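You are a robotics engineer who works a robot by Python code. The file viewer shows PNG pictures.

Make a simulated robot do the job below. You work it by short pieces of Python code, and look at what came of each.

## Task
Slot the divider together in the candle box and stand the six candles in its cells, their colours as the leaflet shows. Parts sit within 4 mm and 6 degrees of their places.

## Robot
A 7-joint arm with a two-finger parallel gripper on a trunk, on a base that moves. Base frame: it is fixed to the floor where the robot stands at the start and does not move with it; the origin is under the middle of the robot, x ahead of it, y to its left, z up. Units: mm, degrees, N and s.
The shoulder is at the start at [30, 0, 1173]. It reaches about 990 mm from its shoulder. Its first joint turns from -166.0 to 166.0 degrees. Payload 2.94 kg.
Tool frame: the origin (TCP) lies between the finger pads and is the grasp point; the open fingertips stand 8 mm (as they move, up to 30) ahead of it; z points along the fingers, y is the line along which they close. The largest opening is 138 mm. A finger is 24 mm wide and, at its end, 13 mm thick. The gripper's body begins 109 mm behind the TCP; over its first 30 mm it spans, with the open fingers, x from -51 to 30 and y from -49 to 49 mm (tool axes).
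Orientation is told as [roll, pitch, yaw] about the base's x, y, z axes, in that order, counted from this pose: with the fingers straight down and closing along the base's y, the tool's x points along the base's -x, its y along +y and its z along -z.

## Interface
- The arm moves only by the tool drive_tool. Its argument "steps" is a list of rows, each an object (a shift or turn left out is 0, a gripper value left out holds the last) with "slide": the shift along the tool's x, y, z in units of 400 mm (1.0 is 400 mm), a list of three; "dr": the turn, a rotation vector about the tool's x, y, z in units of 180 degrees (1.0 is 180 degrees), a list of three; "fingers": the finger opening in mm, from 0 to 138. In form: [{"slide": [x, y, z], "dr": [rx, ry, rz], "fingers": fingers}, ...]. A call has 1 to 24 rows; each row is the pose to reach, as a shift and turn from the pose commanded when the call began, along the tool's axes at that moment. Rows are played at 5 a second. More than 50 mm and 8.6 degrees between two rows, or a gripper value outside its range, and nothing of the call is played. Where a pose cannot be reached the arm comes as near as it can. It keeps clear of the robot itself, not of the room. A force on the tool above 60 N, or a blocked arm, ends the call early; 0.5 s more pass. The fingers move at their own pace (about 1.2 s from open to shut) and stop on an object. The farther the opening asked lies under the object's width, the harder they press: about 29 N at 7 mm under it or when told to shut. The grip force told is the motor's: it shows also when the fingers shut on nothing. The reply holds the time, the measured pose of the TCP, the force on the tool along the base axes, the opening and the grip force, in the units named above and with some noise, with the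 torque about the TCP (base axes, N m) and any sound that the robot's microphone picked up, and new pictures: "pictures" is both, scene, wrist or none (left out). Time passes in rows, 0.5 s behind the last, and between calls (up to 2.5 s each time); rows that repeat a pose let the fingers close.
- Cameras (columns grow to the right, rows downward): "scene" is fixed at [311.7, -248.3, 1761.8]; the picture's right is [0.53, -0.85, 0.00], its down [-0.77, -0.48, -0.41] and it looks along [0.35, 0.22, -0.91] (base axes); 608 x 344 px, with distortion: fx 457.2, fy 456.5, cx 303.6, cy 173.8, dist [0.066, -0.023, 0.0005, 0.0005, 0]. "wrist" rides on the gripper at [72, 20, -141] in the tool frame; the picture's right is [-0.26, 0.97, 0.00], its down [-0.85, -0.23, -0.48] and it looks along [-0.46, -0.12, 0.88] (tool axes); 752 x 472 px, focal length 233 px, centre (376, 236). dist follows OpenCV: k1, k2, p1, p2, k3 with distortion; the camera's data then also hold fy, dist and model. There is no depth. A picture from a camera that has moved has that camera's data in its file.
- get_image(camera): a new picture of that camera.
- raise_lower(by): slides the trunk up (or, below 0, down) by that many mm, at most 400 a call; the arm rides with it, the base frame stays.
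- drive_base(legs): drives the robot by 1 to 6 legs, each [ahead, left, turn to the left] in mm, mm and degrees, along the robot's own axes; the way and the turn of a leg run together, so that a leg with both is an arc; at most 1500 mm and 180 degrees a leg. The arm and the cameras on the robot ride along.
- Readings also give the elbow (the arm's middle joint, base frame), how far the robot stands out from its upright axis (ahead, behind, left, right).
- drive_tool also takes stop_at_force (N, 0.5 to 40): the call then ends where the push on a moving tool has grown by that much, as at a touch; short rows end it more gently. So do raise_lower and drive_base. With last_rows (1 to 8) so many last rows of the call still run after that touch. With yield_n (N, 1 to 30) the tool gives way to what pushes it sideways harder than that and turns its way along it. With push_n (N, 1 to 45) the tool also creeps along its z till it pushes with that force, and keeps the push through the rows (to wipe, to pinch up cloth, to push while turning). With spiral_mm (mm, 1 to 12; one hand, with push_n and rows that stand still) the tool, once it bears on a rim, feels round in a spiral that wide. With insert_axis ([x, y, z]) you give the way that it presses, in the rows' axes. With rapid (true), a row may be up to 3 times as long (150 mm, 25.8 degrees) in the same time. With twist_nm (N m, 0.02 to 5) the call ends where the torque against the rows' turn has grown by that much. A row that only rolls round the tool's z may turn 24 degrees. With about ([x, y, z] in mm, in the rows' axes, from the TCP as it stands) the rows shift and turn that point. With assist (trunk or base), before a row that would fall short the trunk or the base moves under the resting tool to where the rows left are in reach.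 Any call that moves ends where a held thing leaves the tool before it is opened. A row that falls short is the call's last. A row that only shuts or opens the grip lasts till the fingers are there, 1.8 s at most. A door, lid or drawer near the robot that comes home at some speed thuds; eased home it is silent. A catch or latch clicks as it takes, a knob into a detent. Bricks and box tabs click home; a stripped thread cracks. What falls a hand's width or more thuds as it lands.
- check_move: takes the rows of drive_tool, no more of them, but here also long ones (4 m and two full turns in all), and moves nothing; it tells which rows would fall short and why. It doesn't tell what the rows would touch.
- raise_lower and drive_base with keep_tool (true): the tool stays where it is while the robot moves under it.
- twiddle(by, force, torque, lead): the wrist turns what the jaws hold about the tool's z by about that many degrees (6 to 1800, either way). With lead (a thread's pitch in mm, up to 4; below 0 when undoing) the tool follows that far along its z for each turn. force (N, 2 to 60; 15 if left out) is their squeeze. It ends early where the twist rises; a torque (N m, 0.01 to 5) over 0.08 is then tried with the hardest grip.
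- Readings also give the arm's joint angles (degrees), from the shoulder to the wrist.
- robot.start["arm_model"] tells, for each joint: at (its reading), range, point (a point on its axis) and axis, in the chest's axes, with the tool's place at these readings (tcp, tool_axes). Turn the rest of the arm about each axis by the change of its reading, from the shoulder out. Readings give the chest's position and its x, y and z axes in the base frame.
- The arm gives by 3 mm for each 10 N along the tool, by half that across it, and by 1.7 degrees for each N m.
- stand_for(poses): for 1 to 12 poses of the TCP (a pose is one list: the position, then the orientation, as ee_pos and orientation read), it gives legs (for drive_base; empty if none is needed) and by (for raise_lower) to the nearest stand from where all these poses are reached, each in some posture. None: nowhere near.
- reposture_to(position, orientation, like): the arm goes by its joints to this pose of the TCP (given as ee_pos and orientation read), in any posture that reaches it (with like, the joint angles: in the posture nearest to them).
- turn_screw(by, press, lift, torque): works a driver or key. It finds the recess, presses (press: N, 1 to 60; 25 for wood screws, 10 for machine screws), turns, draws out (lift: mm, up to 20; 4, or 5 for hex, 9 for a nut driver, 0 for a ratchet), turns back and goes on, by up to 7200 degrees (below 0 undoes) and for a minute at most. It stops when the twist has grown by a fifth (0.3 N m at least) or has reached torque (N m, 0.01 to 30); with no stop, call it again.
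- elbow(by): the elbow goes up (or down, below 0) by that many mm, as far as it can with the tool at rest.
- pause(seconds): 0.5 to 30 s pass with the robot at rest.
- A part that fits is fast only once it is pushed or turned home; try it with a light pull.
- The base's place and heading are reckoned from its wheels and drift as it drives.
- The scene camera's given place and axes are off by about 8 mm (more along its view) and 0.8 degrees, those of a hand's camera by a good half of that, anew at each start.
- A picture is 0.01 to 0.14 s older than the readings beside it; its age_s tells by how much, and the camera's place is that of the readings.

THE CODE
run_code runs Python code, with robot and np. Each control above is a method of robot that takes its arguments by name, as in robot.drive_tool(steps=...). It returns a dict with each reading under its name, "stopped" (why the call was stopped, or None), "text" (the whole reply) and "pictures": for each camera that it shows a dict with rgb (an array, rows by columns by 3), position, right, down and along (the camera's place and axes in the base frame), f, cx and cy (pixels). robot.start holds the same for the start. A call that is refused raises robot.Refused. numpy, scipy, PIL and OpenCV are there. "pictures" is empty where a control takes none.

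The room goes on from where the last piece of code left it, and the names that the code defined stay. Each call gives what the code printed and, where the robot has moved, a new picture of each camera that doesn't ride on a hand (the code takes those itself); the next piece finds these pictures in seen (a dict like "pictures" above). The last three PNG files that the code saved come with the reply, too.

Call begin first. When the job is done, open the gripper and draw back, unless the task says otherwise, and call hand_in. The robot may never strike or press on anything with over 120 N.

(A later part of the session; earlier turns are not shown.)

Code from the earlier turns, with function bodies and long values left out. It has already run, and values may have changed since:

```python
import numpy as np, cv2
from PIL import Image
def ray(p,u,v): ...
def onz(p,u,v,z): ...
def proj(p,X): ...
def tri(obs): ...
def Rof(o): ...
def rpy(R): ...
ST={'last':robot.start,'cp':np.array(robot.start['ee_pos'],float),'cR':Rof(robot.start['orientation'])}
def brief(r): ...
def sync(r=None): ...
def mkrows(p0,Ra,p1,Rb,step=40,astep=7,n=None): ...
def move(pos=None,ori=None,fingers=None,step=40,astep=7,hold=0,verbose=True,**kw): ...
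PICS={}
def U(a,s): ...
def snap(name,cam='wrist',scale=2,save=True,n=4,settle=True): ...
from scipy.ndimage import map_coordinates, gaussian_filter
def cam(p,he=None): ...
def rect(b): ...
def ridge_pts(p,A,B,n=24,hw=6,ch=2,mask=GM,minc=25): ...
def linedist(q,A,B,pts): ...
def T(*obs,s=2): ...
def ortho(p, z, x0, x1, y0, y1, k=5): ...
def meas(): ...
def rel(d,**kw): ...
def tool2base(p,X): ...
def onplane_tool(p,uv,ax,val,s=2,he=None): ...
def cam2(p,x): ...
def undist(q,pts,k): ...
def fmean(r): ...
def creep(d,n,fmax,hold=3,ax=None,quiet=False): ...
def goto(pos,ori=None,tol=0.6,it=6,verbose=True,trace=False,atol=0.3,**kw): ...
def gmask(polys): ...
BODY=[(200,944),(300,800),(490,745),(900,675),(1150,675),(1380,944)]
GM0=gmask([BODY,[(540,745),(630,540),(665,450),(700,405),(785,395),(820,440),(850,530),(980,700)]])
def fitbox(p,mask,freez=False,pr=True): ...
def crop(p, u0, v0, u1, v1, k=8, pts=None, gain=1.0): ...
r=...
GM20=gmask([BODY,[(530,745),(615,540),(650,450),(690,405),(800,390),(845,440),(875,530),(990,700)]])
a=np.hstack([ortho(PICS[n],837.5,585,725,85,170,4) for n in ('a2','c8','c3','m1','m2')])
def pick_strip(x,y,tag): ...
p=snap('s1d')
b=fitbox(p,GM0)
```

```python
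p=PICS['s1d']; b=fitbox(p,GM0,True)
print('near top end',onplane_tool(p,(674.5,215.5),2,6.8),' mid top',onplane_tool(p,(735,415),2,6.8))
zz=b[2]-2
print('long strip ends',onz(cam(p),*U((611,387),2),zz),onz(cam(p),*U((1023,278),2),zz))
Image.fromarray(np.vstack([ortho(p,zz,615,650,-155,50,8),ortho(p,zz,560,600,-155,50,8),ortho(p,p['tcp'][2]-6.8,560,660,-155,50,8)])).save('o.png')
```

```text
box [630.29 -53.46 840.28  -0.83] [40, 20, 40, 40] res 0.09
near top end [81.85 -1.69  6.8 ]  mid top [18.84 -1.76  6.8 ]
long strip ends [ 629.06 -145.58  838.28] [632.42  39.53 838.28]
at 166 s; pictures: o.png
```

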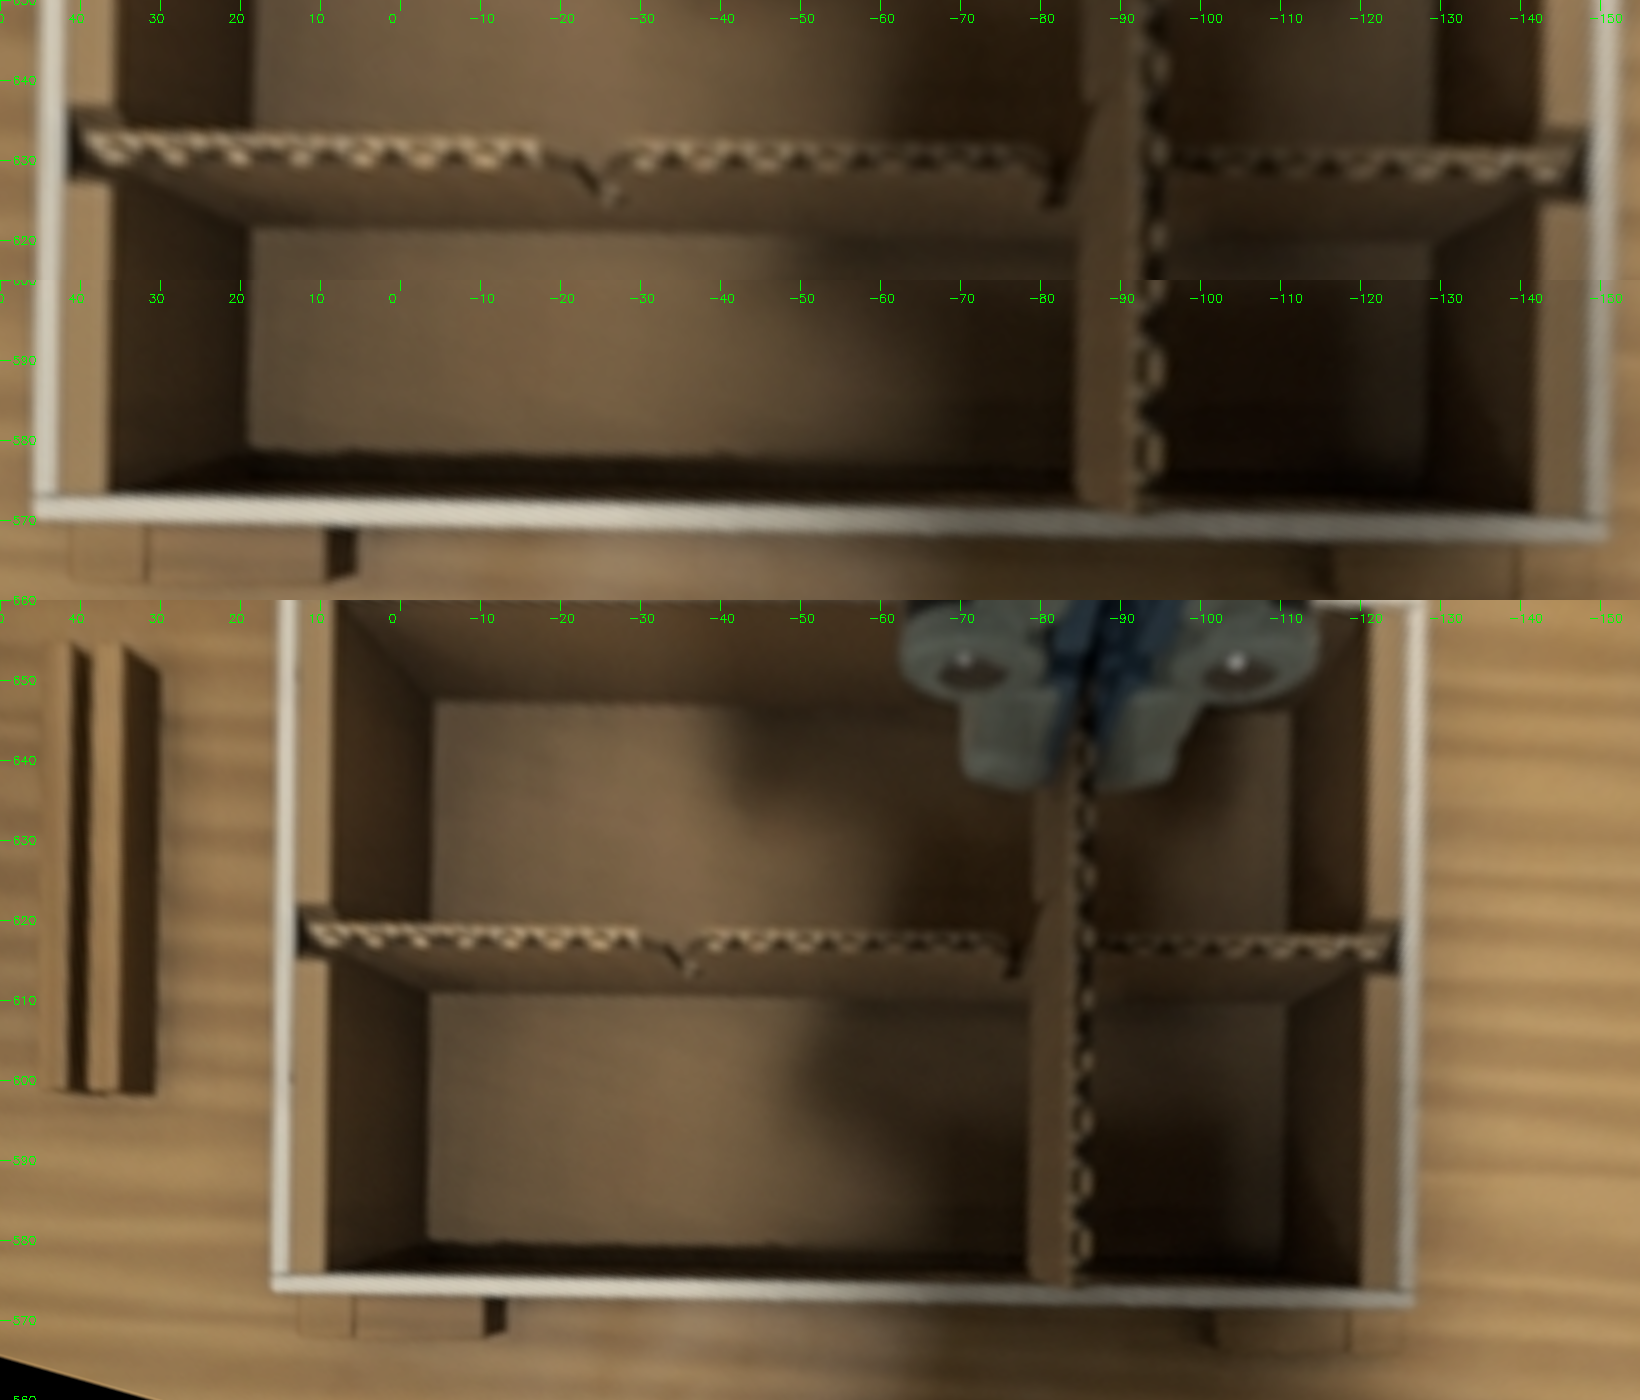

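```python
q=cam(p); o=q['position']; zt=p['tcp'][2]-6.8
for y in(-78.7,): print(o, o[1]+(y-o[1])*(o[2]-zt+45)/(o[2]-zt)-1.5)
goto([655.0,-81.2,897],[0,0,-0.85],tol=0.7,it=5)
r=creep([0,0,-2],10,3)
snap('s1e')
```

```text
[ 582.77  -62.73 1047.74] -84.9264256002382
t=170.1 pos=[655.8, -81.3, 897.1] ori=[0.2, -0.2, -1.3] F=[-0.9, -0.6, 0.1] M=[-0.01, 0.01, 0.01] gap=2.9 ff=25.2 stop=None
[655.4, -80.3, 894.6] [0.2, -0.2, -1.3] [0.05 0.26 0.  ] [0.01, 0.03, -0.03] 2.9  
[655.7, -80.8, 893.8] [0.2, -0.2, -1.3] [-0.02  0.2  -0.39] [-0.02, 0.01, 0.03] 2.9  
[655.7, -80.6, 892.0] [0.2, -0.2, -1.3] [ 0.01 -0.02 -0.14] [-0.03, 0.02, -0.04] 2.9  
[655.8, -80.8, 888.6] [0.2, -0.2, -1.3] [-0.29  0.17 -0.32] [-0.01, -0.05, 0.0] 2.9  
[656.8, -80.2, 887.0] [0.2, -0.2, -1.3] [ 0.2   0.36 -0.05] [0.01, -0.04, -0.02] 2.9  
[656.0, -81.4, 885.5] [0.2, -0.2, -1.3] [-0.05  0.25  0.07] [0.02, 0.03, -0.02] 2.9  
[655.0, -81.1, 882.4] [0.2, -0.2, -1.3] [0.03 0.29 0.01] [0.0, 0.0, -0.04] 2.9  
[655.7, -81.1, 880.3] [0.2, -0.2, -1.3] [ 0.   -0.45  0.08] [-0.02, -0.01, 0.04] 2.9  
[655.6, -81.1, 877.6] [0.2, -0.2, -1.3] [-0.32 -0.2  -0.06] [-0.03, 0.02, 0.01] 2.9  
[655.7, -81.1, 876.0] [0.2, -0.2, -1.3] [-0.12  0.01 -0.03] [-0.01, -0.02, 0.0] 2.9
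at 180 s; pictures: scene, s1e.png
```

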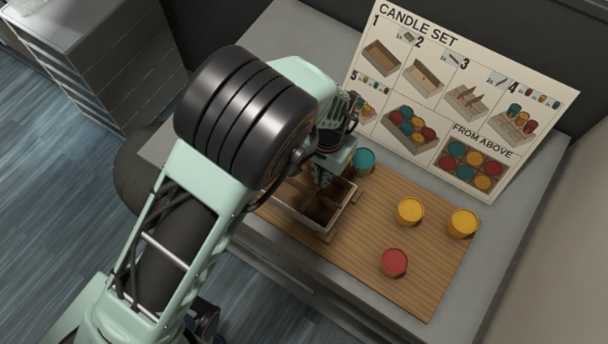

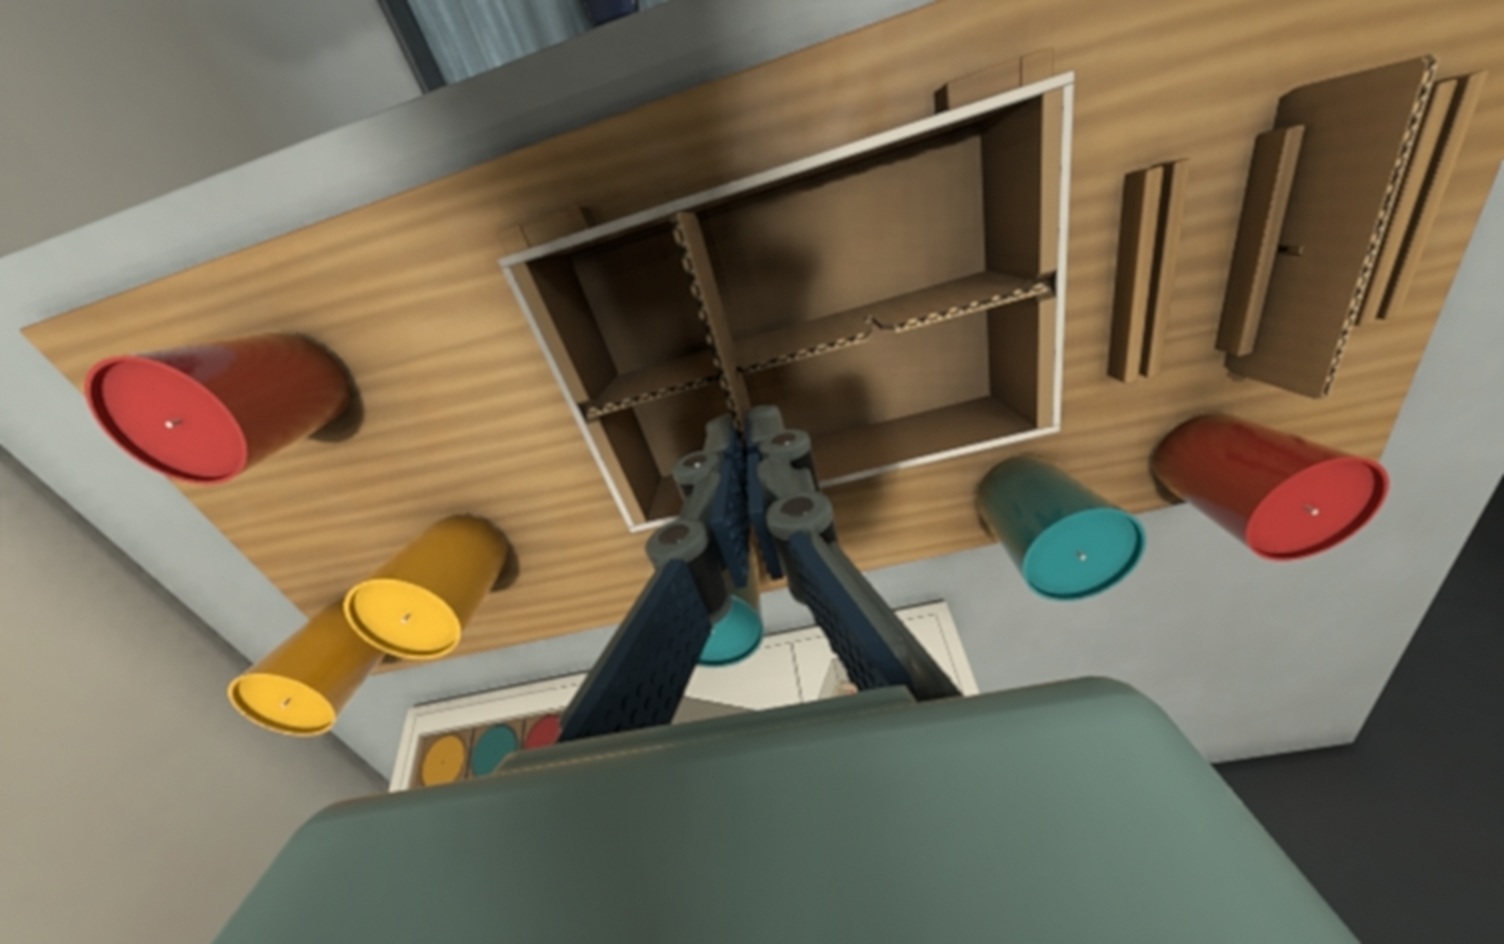

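```python
r=creep([0,0,-2.5],10,4)
if np.linalg.norm(fmean(r))<4: r=creep([0,0,-1.5],10,6)
snap('s1f')
```

```text
[655.8, -80.5, 874.7] [0.2, -0.2, -1.3] [-0.24  0.21 -0.28] [-0.01, 0.03, 0.03] 2.9  
[655.2, -80.9, 870.4] [0.2, -0.2, -1.3] [ 0.34 -0.11 -0.36] [0.04, -0.01, 0.01] 2.9  
[655.9, -81.3, 869.2] [0.2, -0.2, -1.3] [-0.2  -0.07 -0.01] [0.0, -0.01, 0.01] 2.9  
[655.2, -80.9, 865.6] [0.2, -0.2, -1.3] [-0.01  0.34  0.28] [-0.04, 0.01, 0.01] 2.9  
[655.4, -82.2, 863.2] [0.2, -0.2, -1.3] [-0.01  0.15 -0.06] [-0.03, -0.01, -0.02] 2.9  
[655.4, -81.1, 861.4] [0.2, -0.2, -1.3] [-0.1  -0.2  -0.26] [0.0, 0.01, 0.0] 2.9  
[655.7, -81.2, 858.8] [0.2, -0.2, -1.3] [ 0.26  0.21 -0.11] [0.0, -0.02, 0.0] 2.9  
[655.5, -81.6, 856.1] [0.2, -0.2, -1.3] [ 0.23 -0.17  0.1 ] [0.01, -0.03, -0.01] 2.9  
[655.6, -80.8, 854.9] [0.2, -0.2, -1.3] [-0.13  0.01 -0.22] [0.01, -0.02, -0.01] 2.9  
[655.0, -81.9, 851.1] [0.2, -0.2, -1.3] [0.   0.   0.04] [0.0, -0.01, 0.04] 2.9  
[655.7, -80.8, 850.5] [0.2, -0.2, -1.3] [ 0.17 -0.08  0.03] [-0.02, -0.03, 0.04] 2.9  
[655.7, -81.9, 848.9] [0.2, -0.2, -1.3] [-0.07  0.01 -0.13] [-0.01, 0.0, -0.02] 2.9  
[655.6, -80.9, 848.2] [0.2, -0.2, -1.3] [ 0.43 -0.16 -0.11] [-0.02, -0.04, 0.0] 2.9  
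[655.7, -81.1, 847.9] [0.3, -0.1, -1.3] [-1.27  0.88  3.92] [0.08, 0.01, -0.01] 2.9  
[655.7, -80.9, 847.9] [0.2, -0.1, -1.3] [-1.05  0.36  7.66] [0.0, -0.12, 0.05] 2.9
at 194 s; pictures: scene, s1f.png
```

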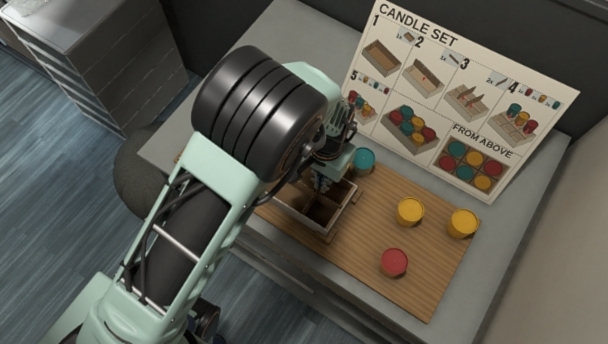

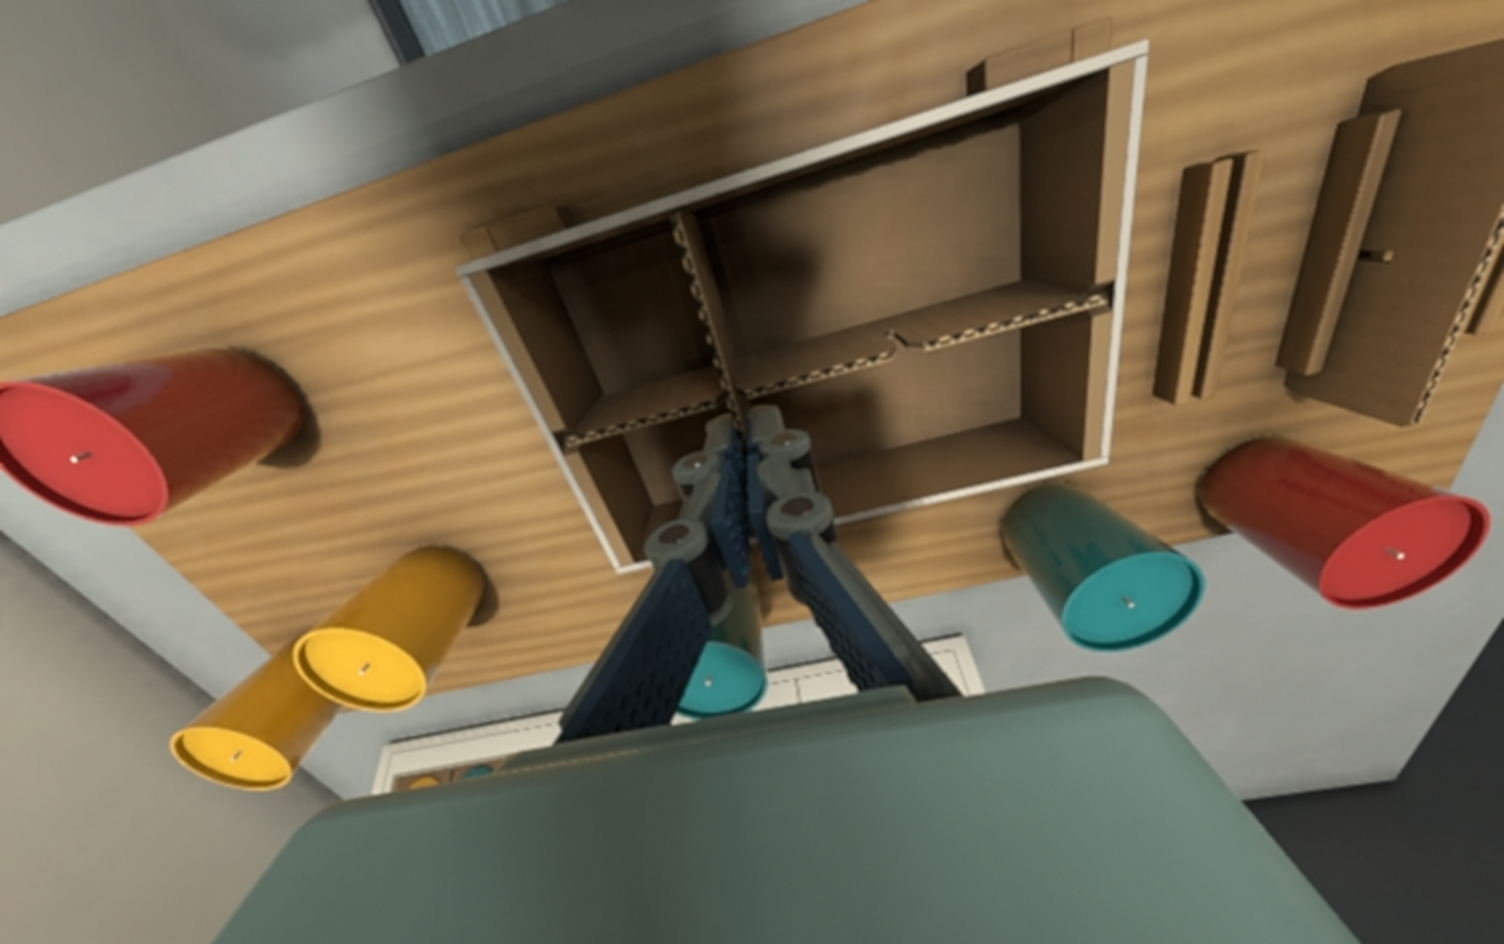

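```python
rel([0,0,2.5],hold=1,verbose=False)
move(fingers=20,hold=4)
rel([0,0,55],step=10,verbose=False); snap('m3',save=False)
move([679,152,900],[0,0,-0.85],verbose=False); p=snap('m4',save=False)
print('2nd strip',onz(cam(PICS['s1f']),*U((1418,421),2),837.3))
o1=ortho(p,837.3,585,725,130,175,6)
pick_strip(679,152.0,'s2')
move([656.3,-23,930],[0,0,-0.85],step=25,verbose=False)
goto([656.3,-23,903],[0,0,-0.85],tol=1,it=3); p=snap('s2d'); b=fitbox(p,GM0,True)
print(PICS['s2b']['tcp'])
zz=b[2]-2; zt=p['tcp'][2]-6.8
a=np.vstack([ortho(p,zz,560,650,-155,50,6),ortho(p,zt,560,660,-155,50,6)])
Image.fromarray(np.hstack([a,np.pad(o1,((0,a.shape[0]-o1.shape[0]),(0,0),(0,0)))])).save('o.png')
```

```text
t=195.5 pos=[655.8, -81.9, 845.9] ori=[0.2, -0.1, -1.3] F=[0.1, 0.4, 1.1] M=[0.0, -0.02, 0.02] gap=20.1 ff=0.1 stop=None
  >> ['mean force: [0.04, 0.03, 0.37]', "joints allow a turn about the tool's z of: [230.0, -220.0]"]
2nd strip [710.08 153.08 837.3 ]
t=202.5 pos=[677.9, 152.2, 879.9] ori=[0.1, -0.3, -0.9] F=[0.4, -0.7, 0.0] M=[0.0, 0.02, -0.01] gap=20.1 ff=0.1 stop=None
t=208.1 pos=[677.2, 151.5, 843.1] ori=[-0.3, 0.1, -0.9] F=[-0.3, -0.8, -0.6] M=[-0.05, 0.0, 0.03] gap=20.1 ff=0.0 stop=None
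t=210.3 pos=[677.2, 151.5, 843.0] ori=[-0.3, 0.1, -0.9] F=[0.7, 0.6, -0.4] M=[0.04, -0.01, 0.01] gap=3.0 ff=26.1 stop=None
  >> ['mean force: [-0.01, 0.13, -0.25]', "joints allow a turn about the tool's z of: [190.0, -240.0]"]
t=212.7 pos=[678.8, 150.9, 868.6] ori=[-0.3, 0.2, -0.9] F=[0.1, 0.0, -0.2] M=[0.0, 0.01, 0.02] gap=3.0 ff=25.9 stop=None
  >> ["joints allow a turn about the tool's z of: [190.0, -240.0]"]
t=219.3 pos=[655.7, -22.8, 903.2] ori=[-0.2, 0.2, -0.8] F=[-0.5, -0.5, -0.4] M=[-0.01, 0.02, -0.01] gap=3.0 ff=26.1 stop=None
box [630.89 -52.81 841.71  -0.81] [40, 17, 40, 40] res 0.08
[677.2 151.5 843. ]
at 220 s; pictures: scene, s2d.png, o.png
```

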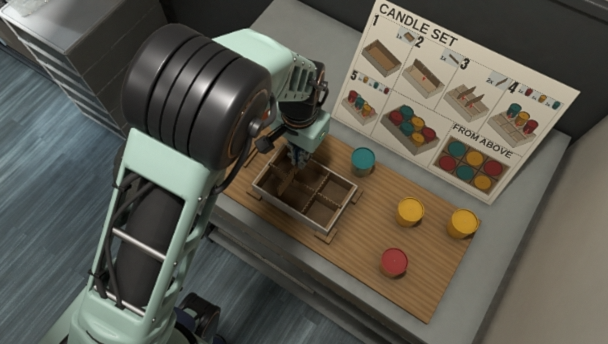

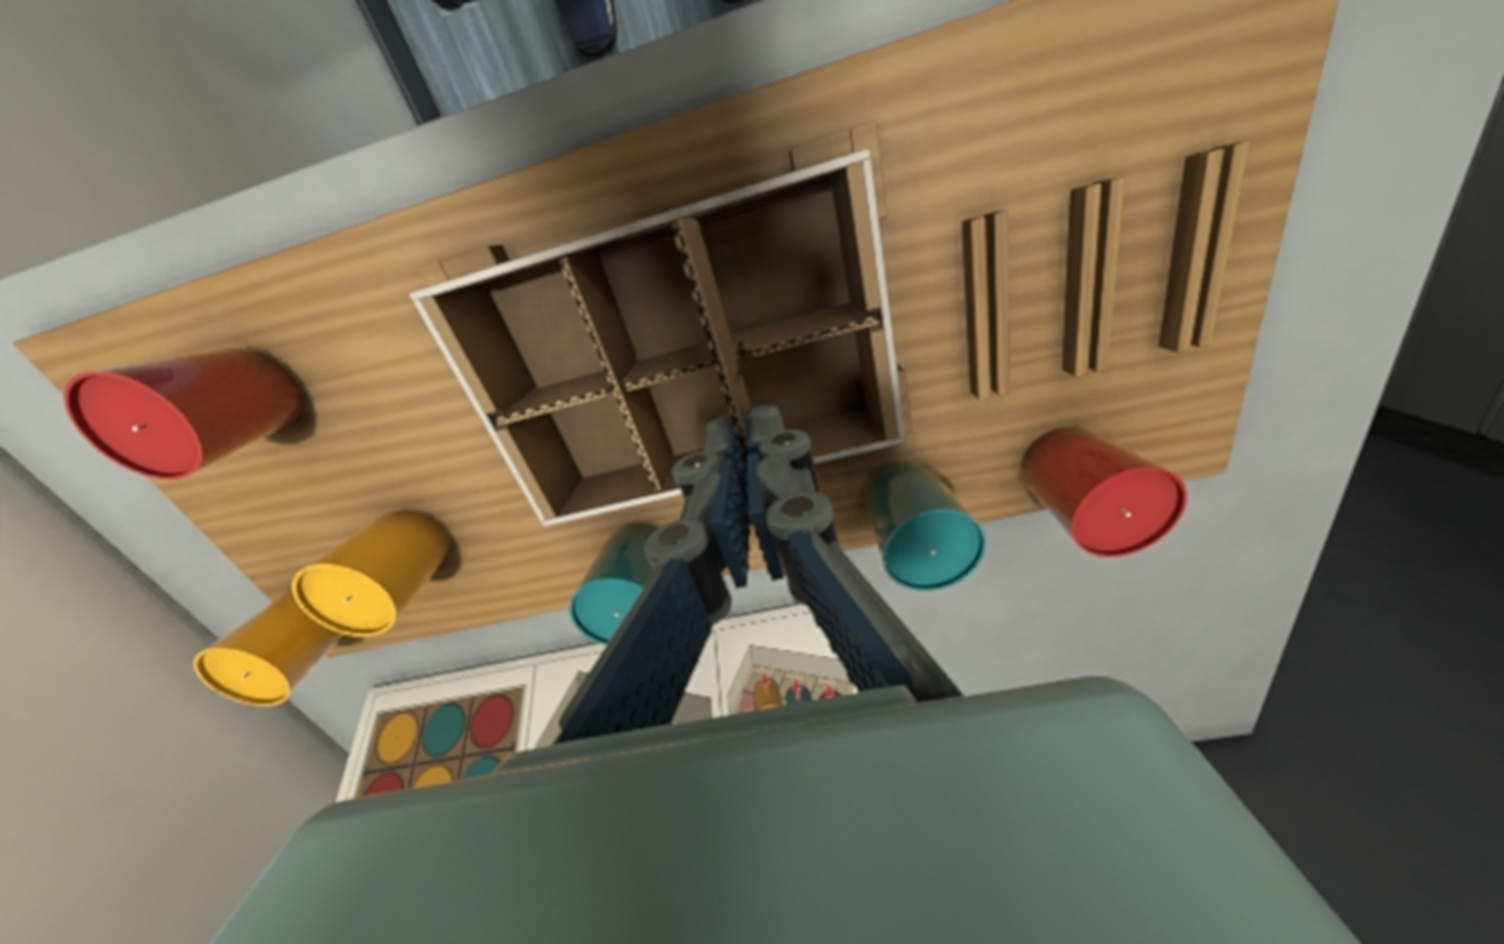

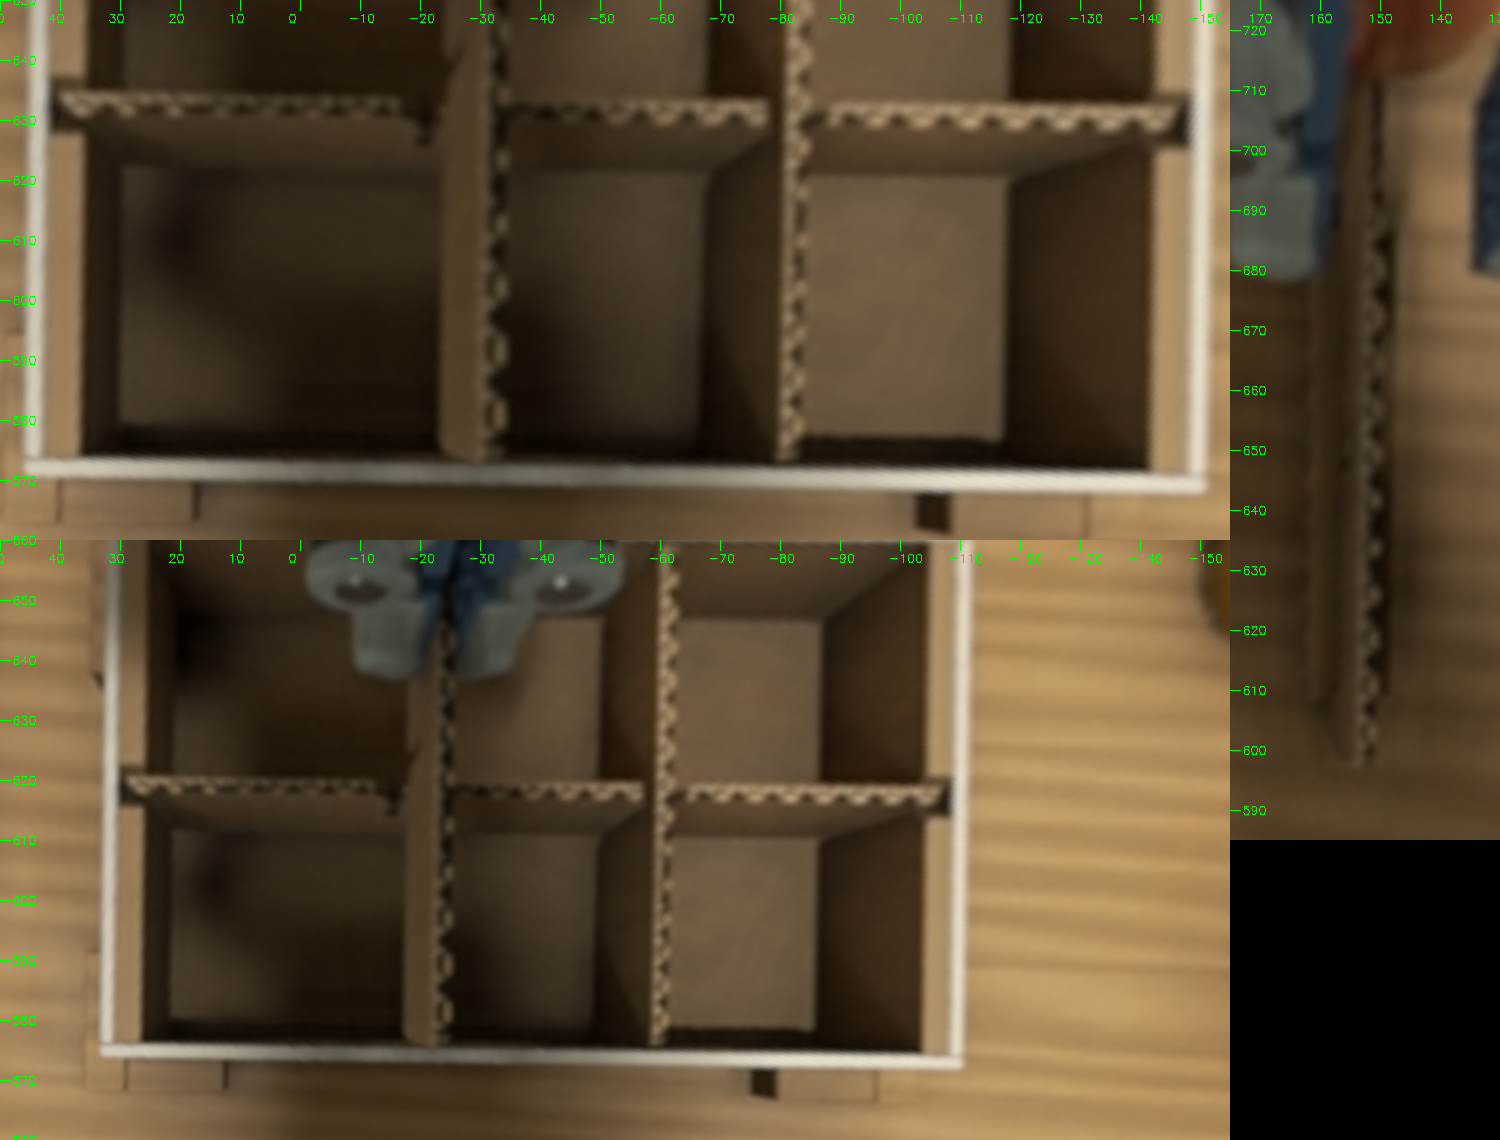

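```python
goto([654.8,-21.3,897],[0,0,-0.85],tol=0.7,it=5)
r=creep([0,0,-2.5],18,3.5)
if np.linalg.norm(fmean(r))<3.5: r=creep([0,0,-1.5],10,6)
snap('s2f')
```

```text
t=221.9 pos=[655.0, -20.8, 896.6] ori=[-0.2, 0.2, -0.8] F=[0.5, 1.2, -0.3] M=[0.0, -0.02, 0.0] gap=3.0 ff=25.9 stop=None
[653.3, -21.8, 894.2] [0.1, -0.3, -0.8] [-0.08 -0.14  0.44] [0.01, -0.01, 0.01] 3.0  
[653.5, -20.8, 893.1] [0.1, -0.3, -0.8] [-0.17  0.   -0.06] [-0.04, -0.04, -0.03] 3.0  
[654.2, -21.6, 890.0] [0.1, -0.3, -0.8] [-0.36  0.11 -0.32] [0.0, 0.0, -0.01] 3.0  
[653.9, -20.8, 887.4] [0.1, -0.3, -0.8] [0.19 0.27 0.1 ] [-0.01, -0.03, -0.01] 3.0  
[653.4, -22.1, 883.3] [0.1, -0.3, -0.8] [ 0.11  0.2  -0.2 ] [0.02, -0.03, 0.03] 3.0  
[653.2, -21.2, 881.6] [0.1, -0.3, -0.8] [ 0.41 -0.55 -0.53] [-0.02, -0.01, 0.01] 3.0  
[653.2, -21.1, 879.1] [0.1, -0.3, -0.8] [ 0.23 -0.24  0.09] [0.03, 0.02, 0.0] 3.0  
[655.3, -21.8, 876.5] [0.1, -0.3, -0.8] [0.09 0.1  0.05] [0.01, 0.0, 0.02] 3.0  
[654.6, -22.9, 873.7] [0.1, -0.3, -0.8] [-0.23 -0.05 -0.12] [-0.01, 0.01, 0.0] 3.0  
[654.3, -22.1, 873.2] [0.1, -0.3, -0.8] [-0.18  0.02 -0.15] [-0.03, -0.01, -0.01] 3.0  
[653.3, -21.6, 869.5] [0.1, -0.3, -0.8] [ 0.04  0.33 -0.04] [0.01, 0.0, -0.03] 3.0  
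[653.0, -21.4, 868.6] [0.1, -0.3, -0.8] [ 0.37  0.16 -0.32] [0.0, 0.02, -0.05] 3.0  
[653.2, -22.0, 864.7] [0.1, -0.3, -0.8] [-0.03 -0.07 -0.19] [0.02, 0.0, 0.01] 3.0  
[653.3, -21.0, 862.7] [0.1, -0.3, -0.8] [ 0.13 -0.23 -0.11] [0.04, 0.01, -0.03] 3.0  
[655.1, -22.2, 860.0] [0.1, -0.3, -0.8] [-0.26 -0.06  0.  ] [-0.01, -0.02, 0.02] 3.0  
[654.9, -22.1, 857.3] [0.1, -0.3, -0.8] [ 0.23  0.27 -0.19] [0.02, 0.01, 0.01] 3.0  
[654.8, -21.9, 855.1] [0.1, -0.3, -0.8] [ 0.04 -0.16 -0.35] [0.03, 0.0, 0.02] 3.0  
[652.5, -21.5, 852.8] [0.1, -0.3, -0.8] [-0.11 -0.26 -0.14] [0.01, -0.01, 0.03] 3.0  
[654.6, -21.6, 851.6] [0.1, -0.3, -0.8] [ 0.2  -0.01  0.3 ] [-0.01, 0.0, 0.0] 3.0  
[653.8, -21.9, 850.6] [0.1, -0.3, -0.8] [-0.07  0.07  0.19] [-0.01, -0.02, -0.01] 3.0  
[653.8, -22.6, 848.8] [0.1, -0.3, -0.8] [ 0.1  -0.29  0.12] [-0.01, 0.02, 0.01] 3.0  
[655.2, -20.4, 847.0] [0.1, -0.3, -0.8] [0.37 0.25 0.05] [-0.01, -0.02, 0.02] 3.0  
[653.7, -22.7, 845.4] [-0.1, 0.0, -0.8] [1.41 0.45 1.86] [0.01, 0.0, 0.02] 3.0  
[653.7, -22.7, 845.4] [0.0, 0.0, -0.8] [0.28 0.09 7.72] [-0.02, 0.2, -0.02] 3.0
at 244 s; pictures: scene, s2f.png
```

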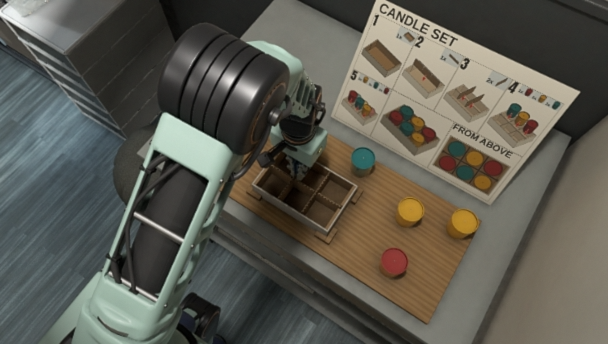

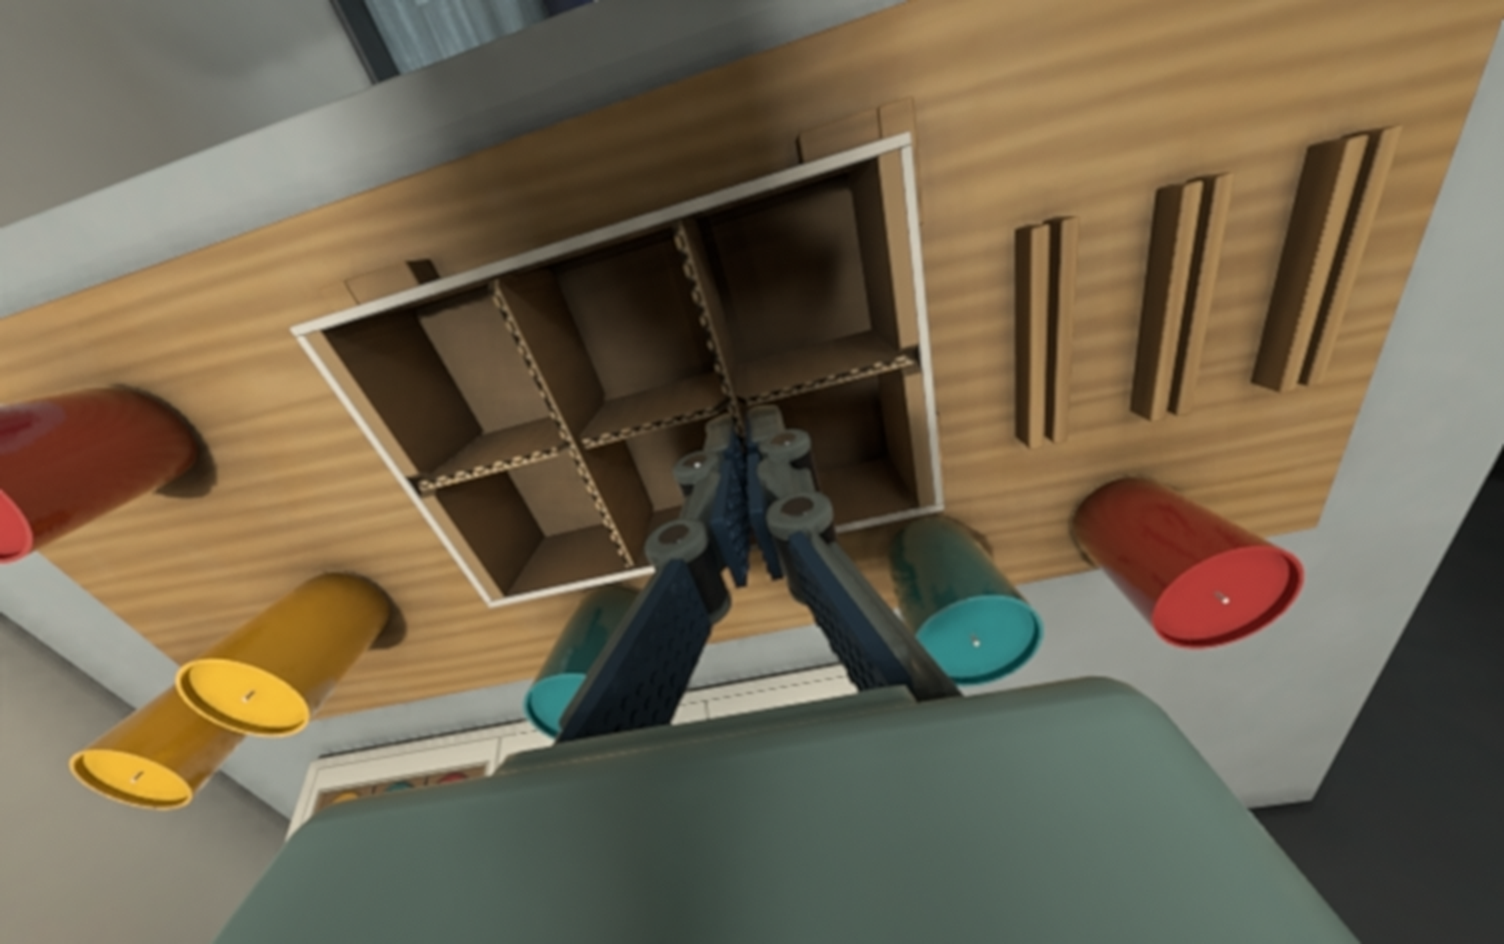

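```python
rel([0,0,2.5],hold=1,verbose=False)
move(fingers=20,hold=4,verbose=False)
rel([0,0,60],step=10,verbose=False)
move([700,-70,920],[0,0,0],fingers=100,hold=4,verbose=False); p=snap('d1')
GM100=gmask([BODY,[(430,790),(430,600),(520,480),(625,440),(640,520),(560,760)],[(860,370),(960,370),(1110,470),(1100,690),(930,690),(870,480)]])
b=fitbox(p,GM100,True)
Image.fromarray(ortho(p,b[2]-2,560,705,-160,55,6)).save('o.png')
ims=[]
for n,c in [('a2',(756,141)),('c8',(756,141)),('c3',(756,141)),('s2f',(756,141)),('l6',(753,47)),('f0t',(584,-293.5)),('f52',(584,-293.5)),('c3',(584,-293.5))]:
    ims.append(ortho(PICS[n],853,c[0]-40,c[0]+40,c[1]-40,c[1]+40,5))
Image.fromarray(np.vstack([np.hstack(ims[:4]),np.hstack(ims[4:])])).save('o2.png')
```

```text
box [630.93 -53.67 841.    -0.85] [39, 40, 40, 32] res 0.1
at 250 s; pictures: scene, d1.png, o.png, o2.png
```

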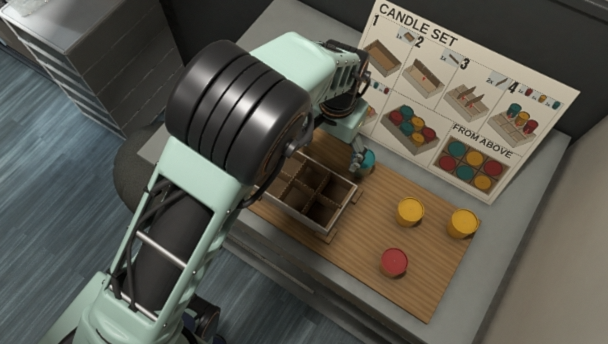

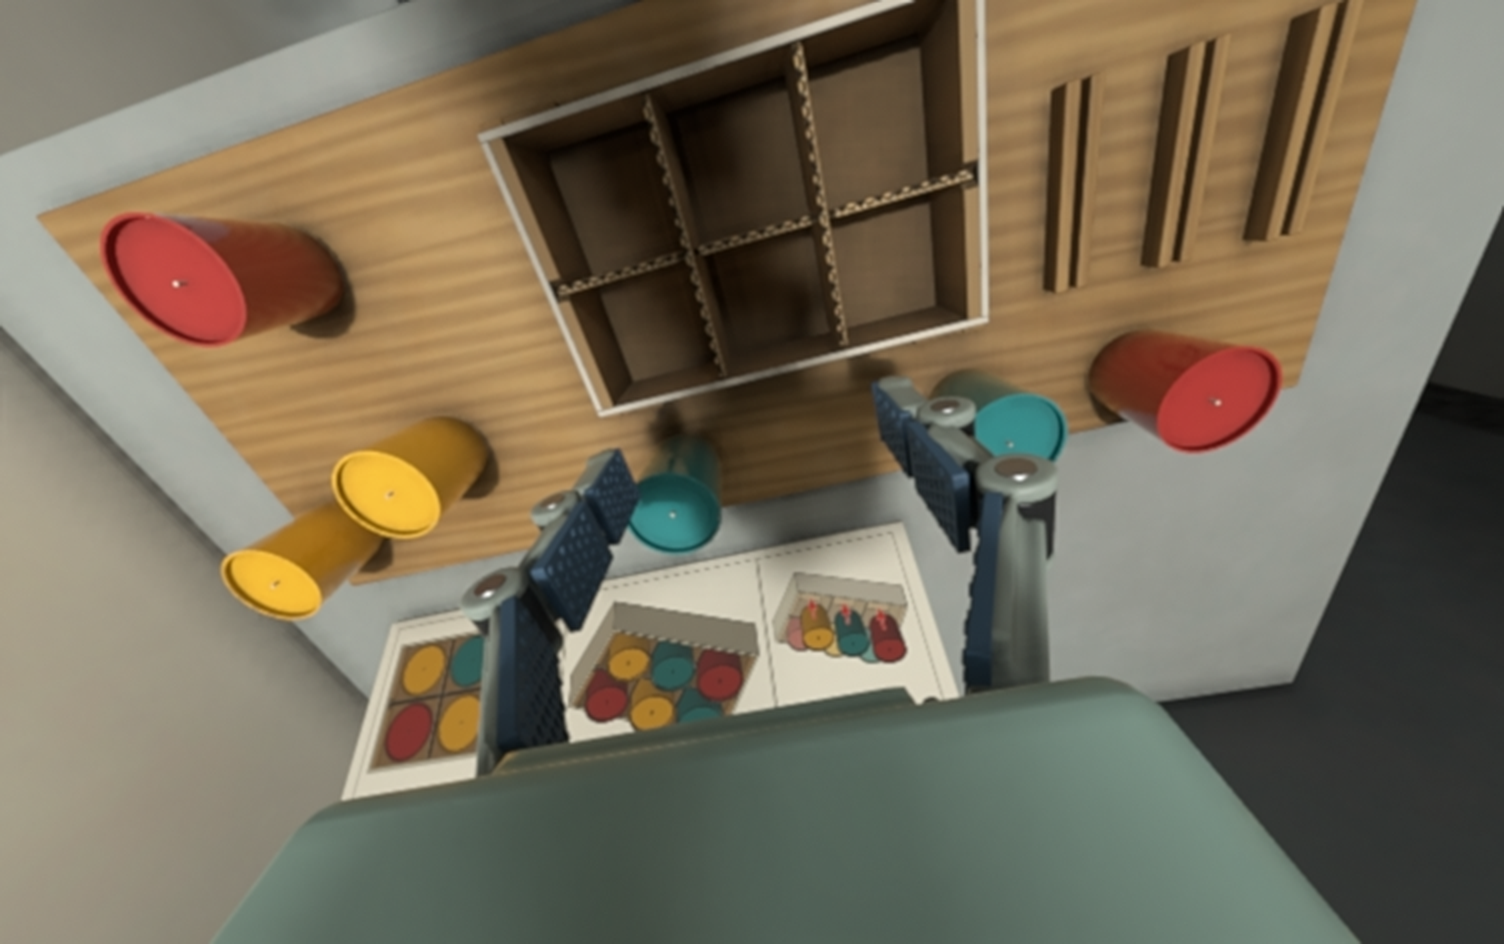

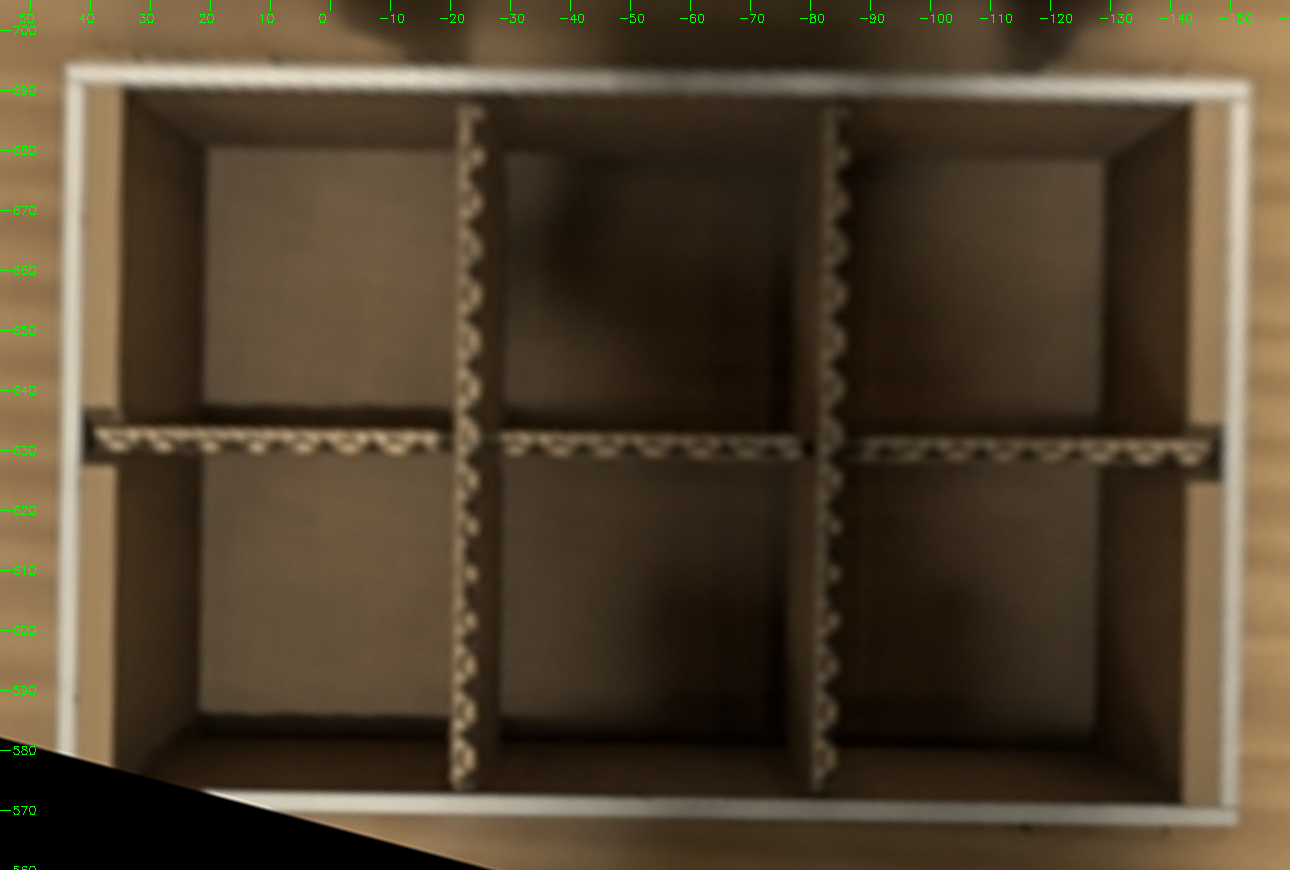

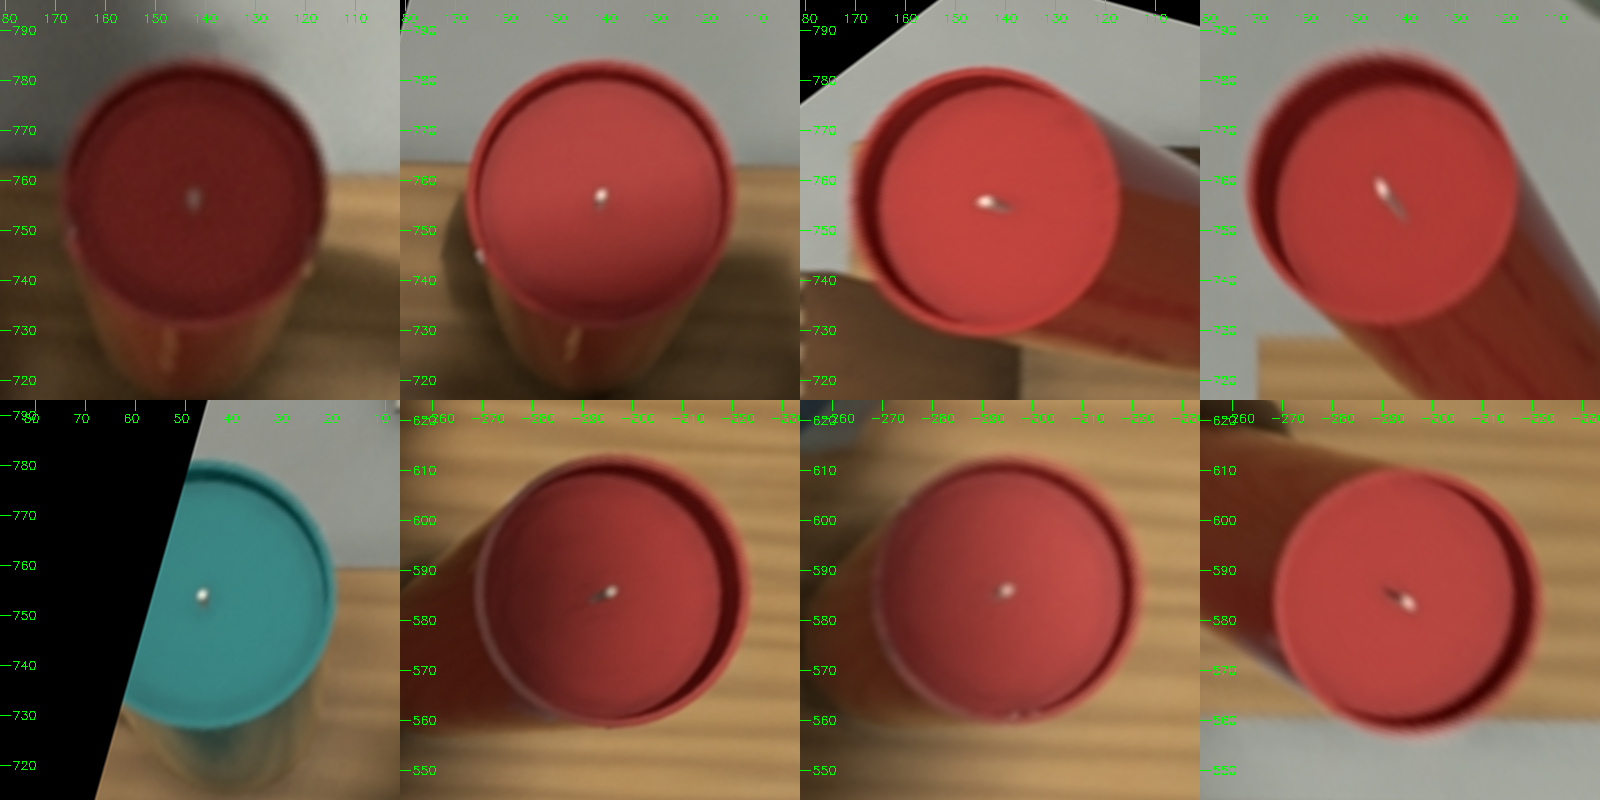

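```python
ZC=855.5
def wick(p,xy,z=ZC,rad=12,k=4):
    xs=np.arange(-rad,rad+.01,1/k); X,Y=np.meshgrid(xs+xy[0],xs+xy[1],indexing='ij')
    P=proj(cam(p),np.stack([X.ravel(),Y.ravel(),np.full(X.size,z)],1)).astype(np.float32)
    im=cv2.remap(p['img'],P[:,0].reshape(X.shape),P[:,1].reshape(X.shape),cv2.INTER_CUBIC).min(2)
    g=gaussian_filter(im,k*.6)-gaussian_filter(im,k*2.5)
    g[(X-xy[0])**2+(Y-xy[1])**2>rad**2]=0
    i,j=np.unravel_index(g.argmax(),g.shape); w=np.clip(g-.6*g.max(),0,None)*((X-X[i,j])**2+(Y-Y[i,j])**2<9)
    return np.array([(w*X).sum()/w.sum(),(w*Y).sum()/w.sum()]),float(g.max())
def oview(p,c,z=ZC,half=45,k=5,r=26.2):
    im=ortho(p,z,c[0]-half,c[0]+half,c[1]-half,c[1]+half,k)
    cv2.circle(im,(half*k,half*k),int(round(r*k)),(255,255,255),1,cv2.LINE_AA); return im[:2*half*k,:2*half*k]
CAN={'tL':(753,46.8),'rL':(756,141.5),'tR':(749.5,-131.5),'y1':(700,-274),'y2':(738,-381),'rR':(584.5,-293.5)}
p=PICS['d1']
for k,v in CAN.items(): print(k,wick(p,v))
print('leaflet foot',onz(cam(p),*U((902,523),2),786),onz(cam(p),*U((393,623),2),786))
def hover(name,yaw):
    x,y=CAN[name]
    move([x,y,930],[0,0,yaw],fingers=72,verbose=False,step=35)
    goto([x,y,910],[0,0,yaw],tol=1.5,it=1,verbose=False); p=snap(name+'h')
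    c,g=wick(p,(x,y),rad=9); print(name,'wick',c,round(g,1),brief(ST['last']),ST['last']['joint angles'],ST['last']['elbow']); CAN[name]=tuple(c)
    Image.fromarray(oview(p,c)).save('o.png'); return c
hover('tL',-90.85)
```

```text
tL (array([752.91,  46.19]), 40.6944580078125)
rL (array([755.32, 140.89]), 62.49652862548828)
tR (array([ 749.46, -130.8 ]), 56.82917022705078)
y1 (array([ 699.47, -273.84]), 27.615501403808594)
y2 (array([ 736.66, -379.54]), 27.857650756835938)
rR (array([ 584.63, -295.27]), 77.67113494873047)
leaflet foot [839.75   2.37 786.  ] [ 832.93 -419.33  786.  ]
tL wick [752.12  45.83] 38.3 t=254.4 pos=[753.1, 47.3, 910.0] ori=[0.0, -0.3, -90.9] F=[-0.4, -0.5, 0.0] M=[-0.04, -0.03, 0.01] gap=71.8 ff=0.1 stop=None [-17.6, 47.2, -9.7, 86.3, 9.2, 47.4, 95.6] [475.0, 21.8, 1392.6]
at 254 s; pictures: scene, tLh.png, o.png
```

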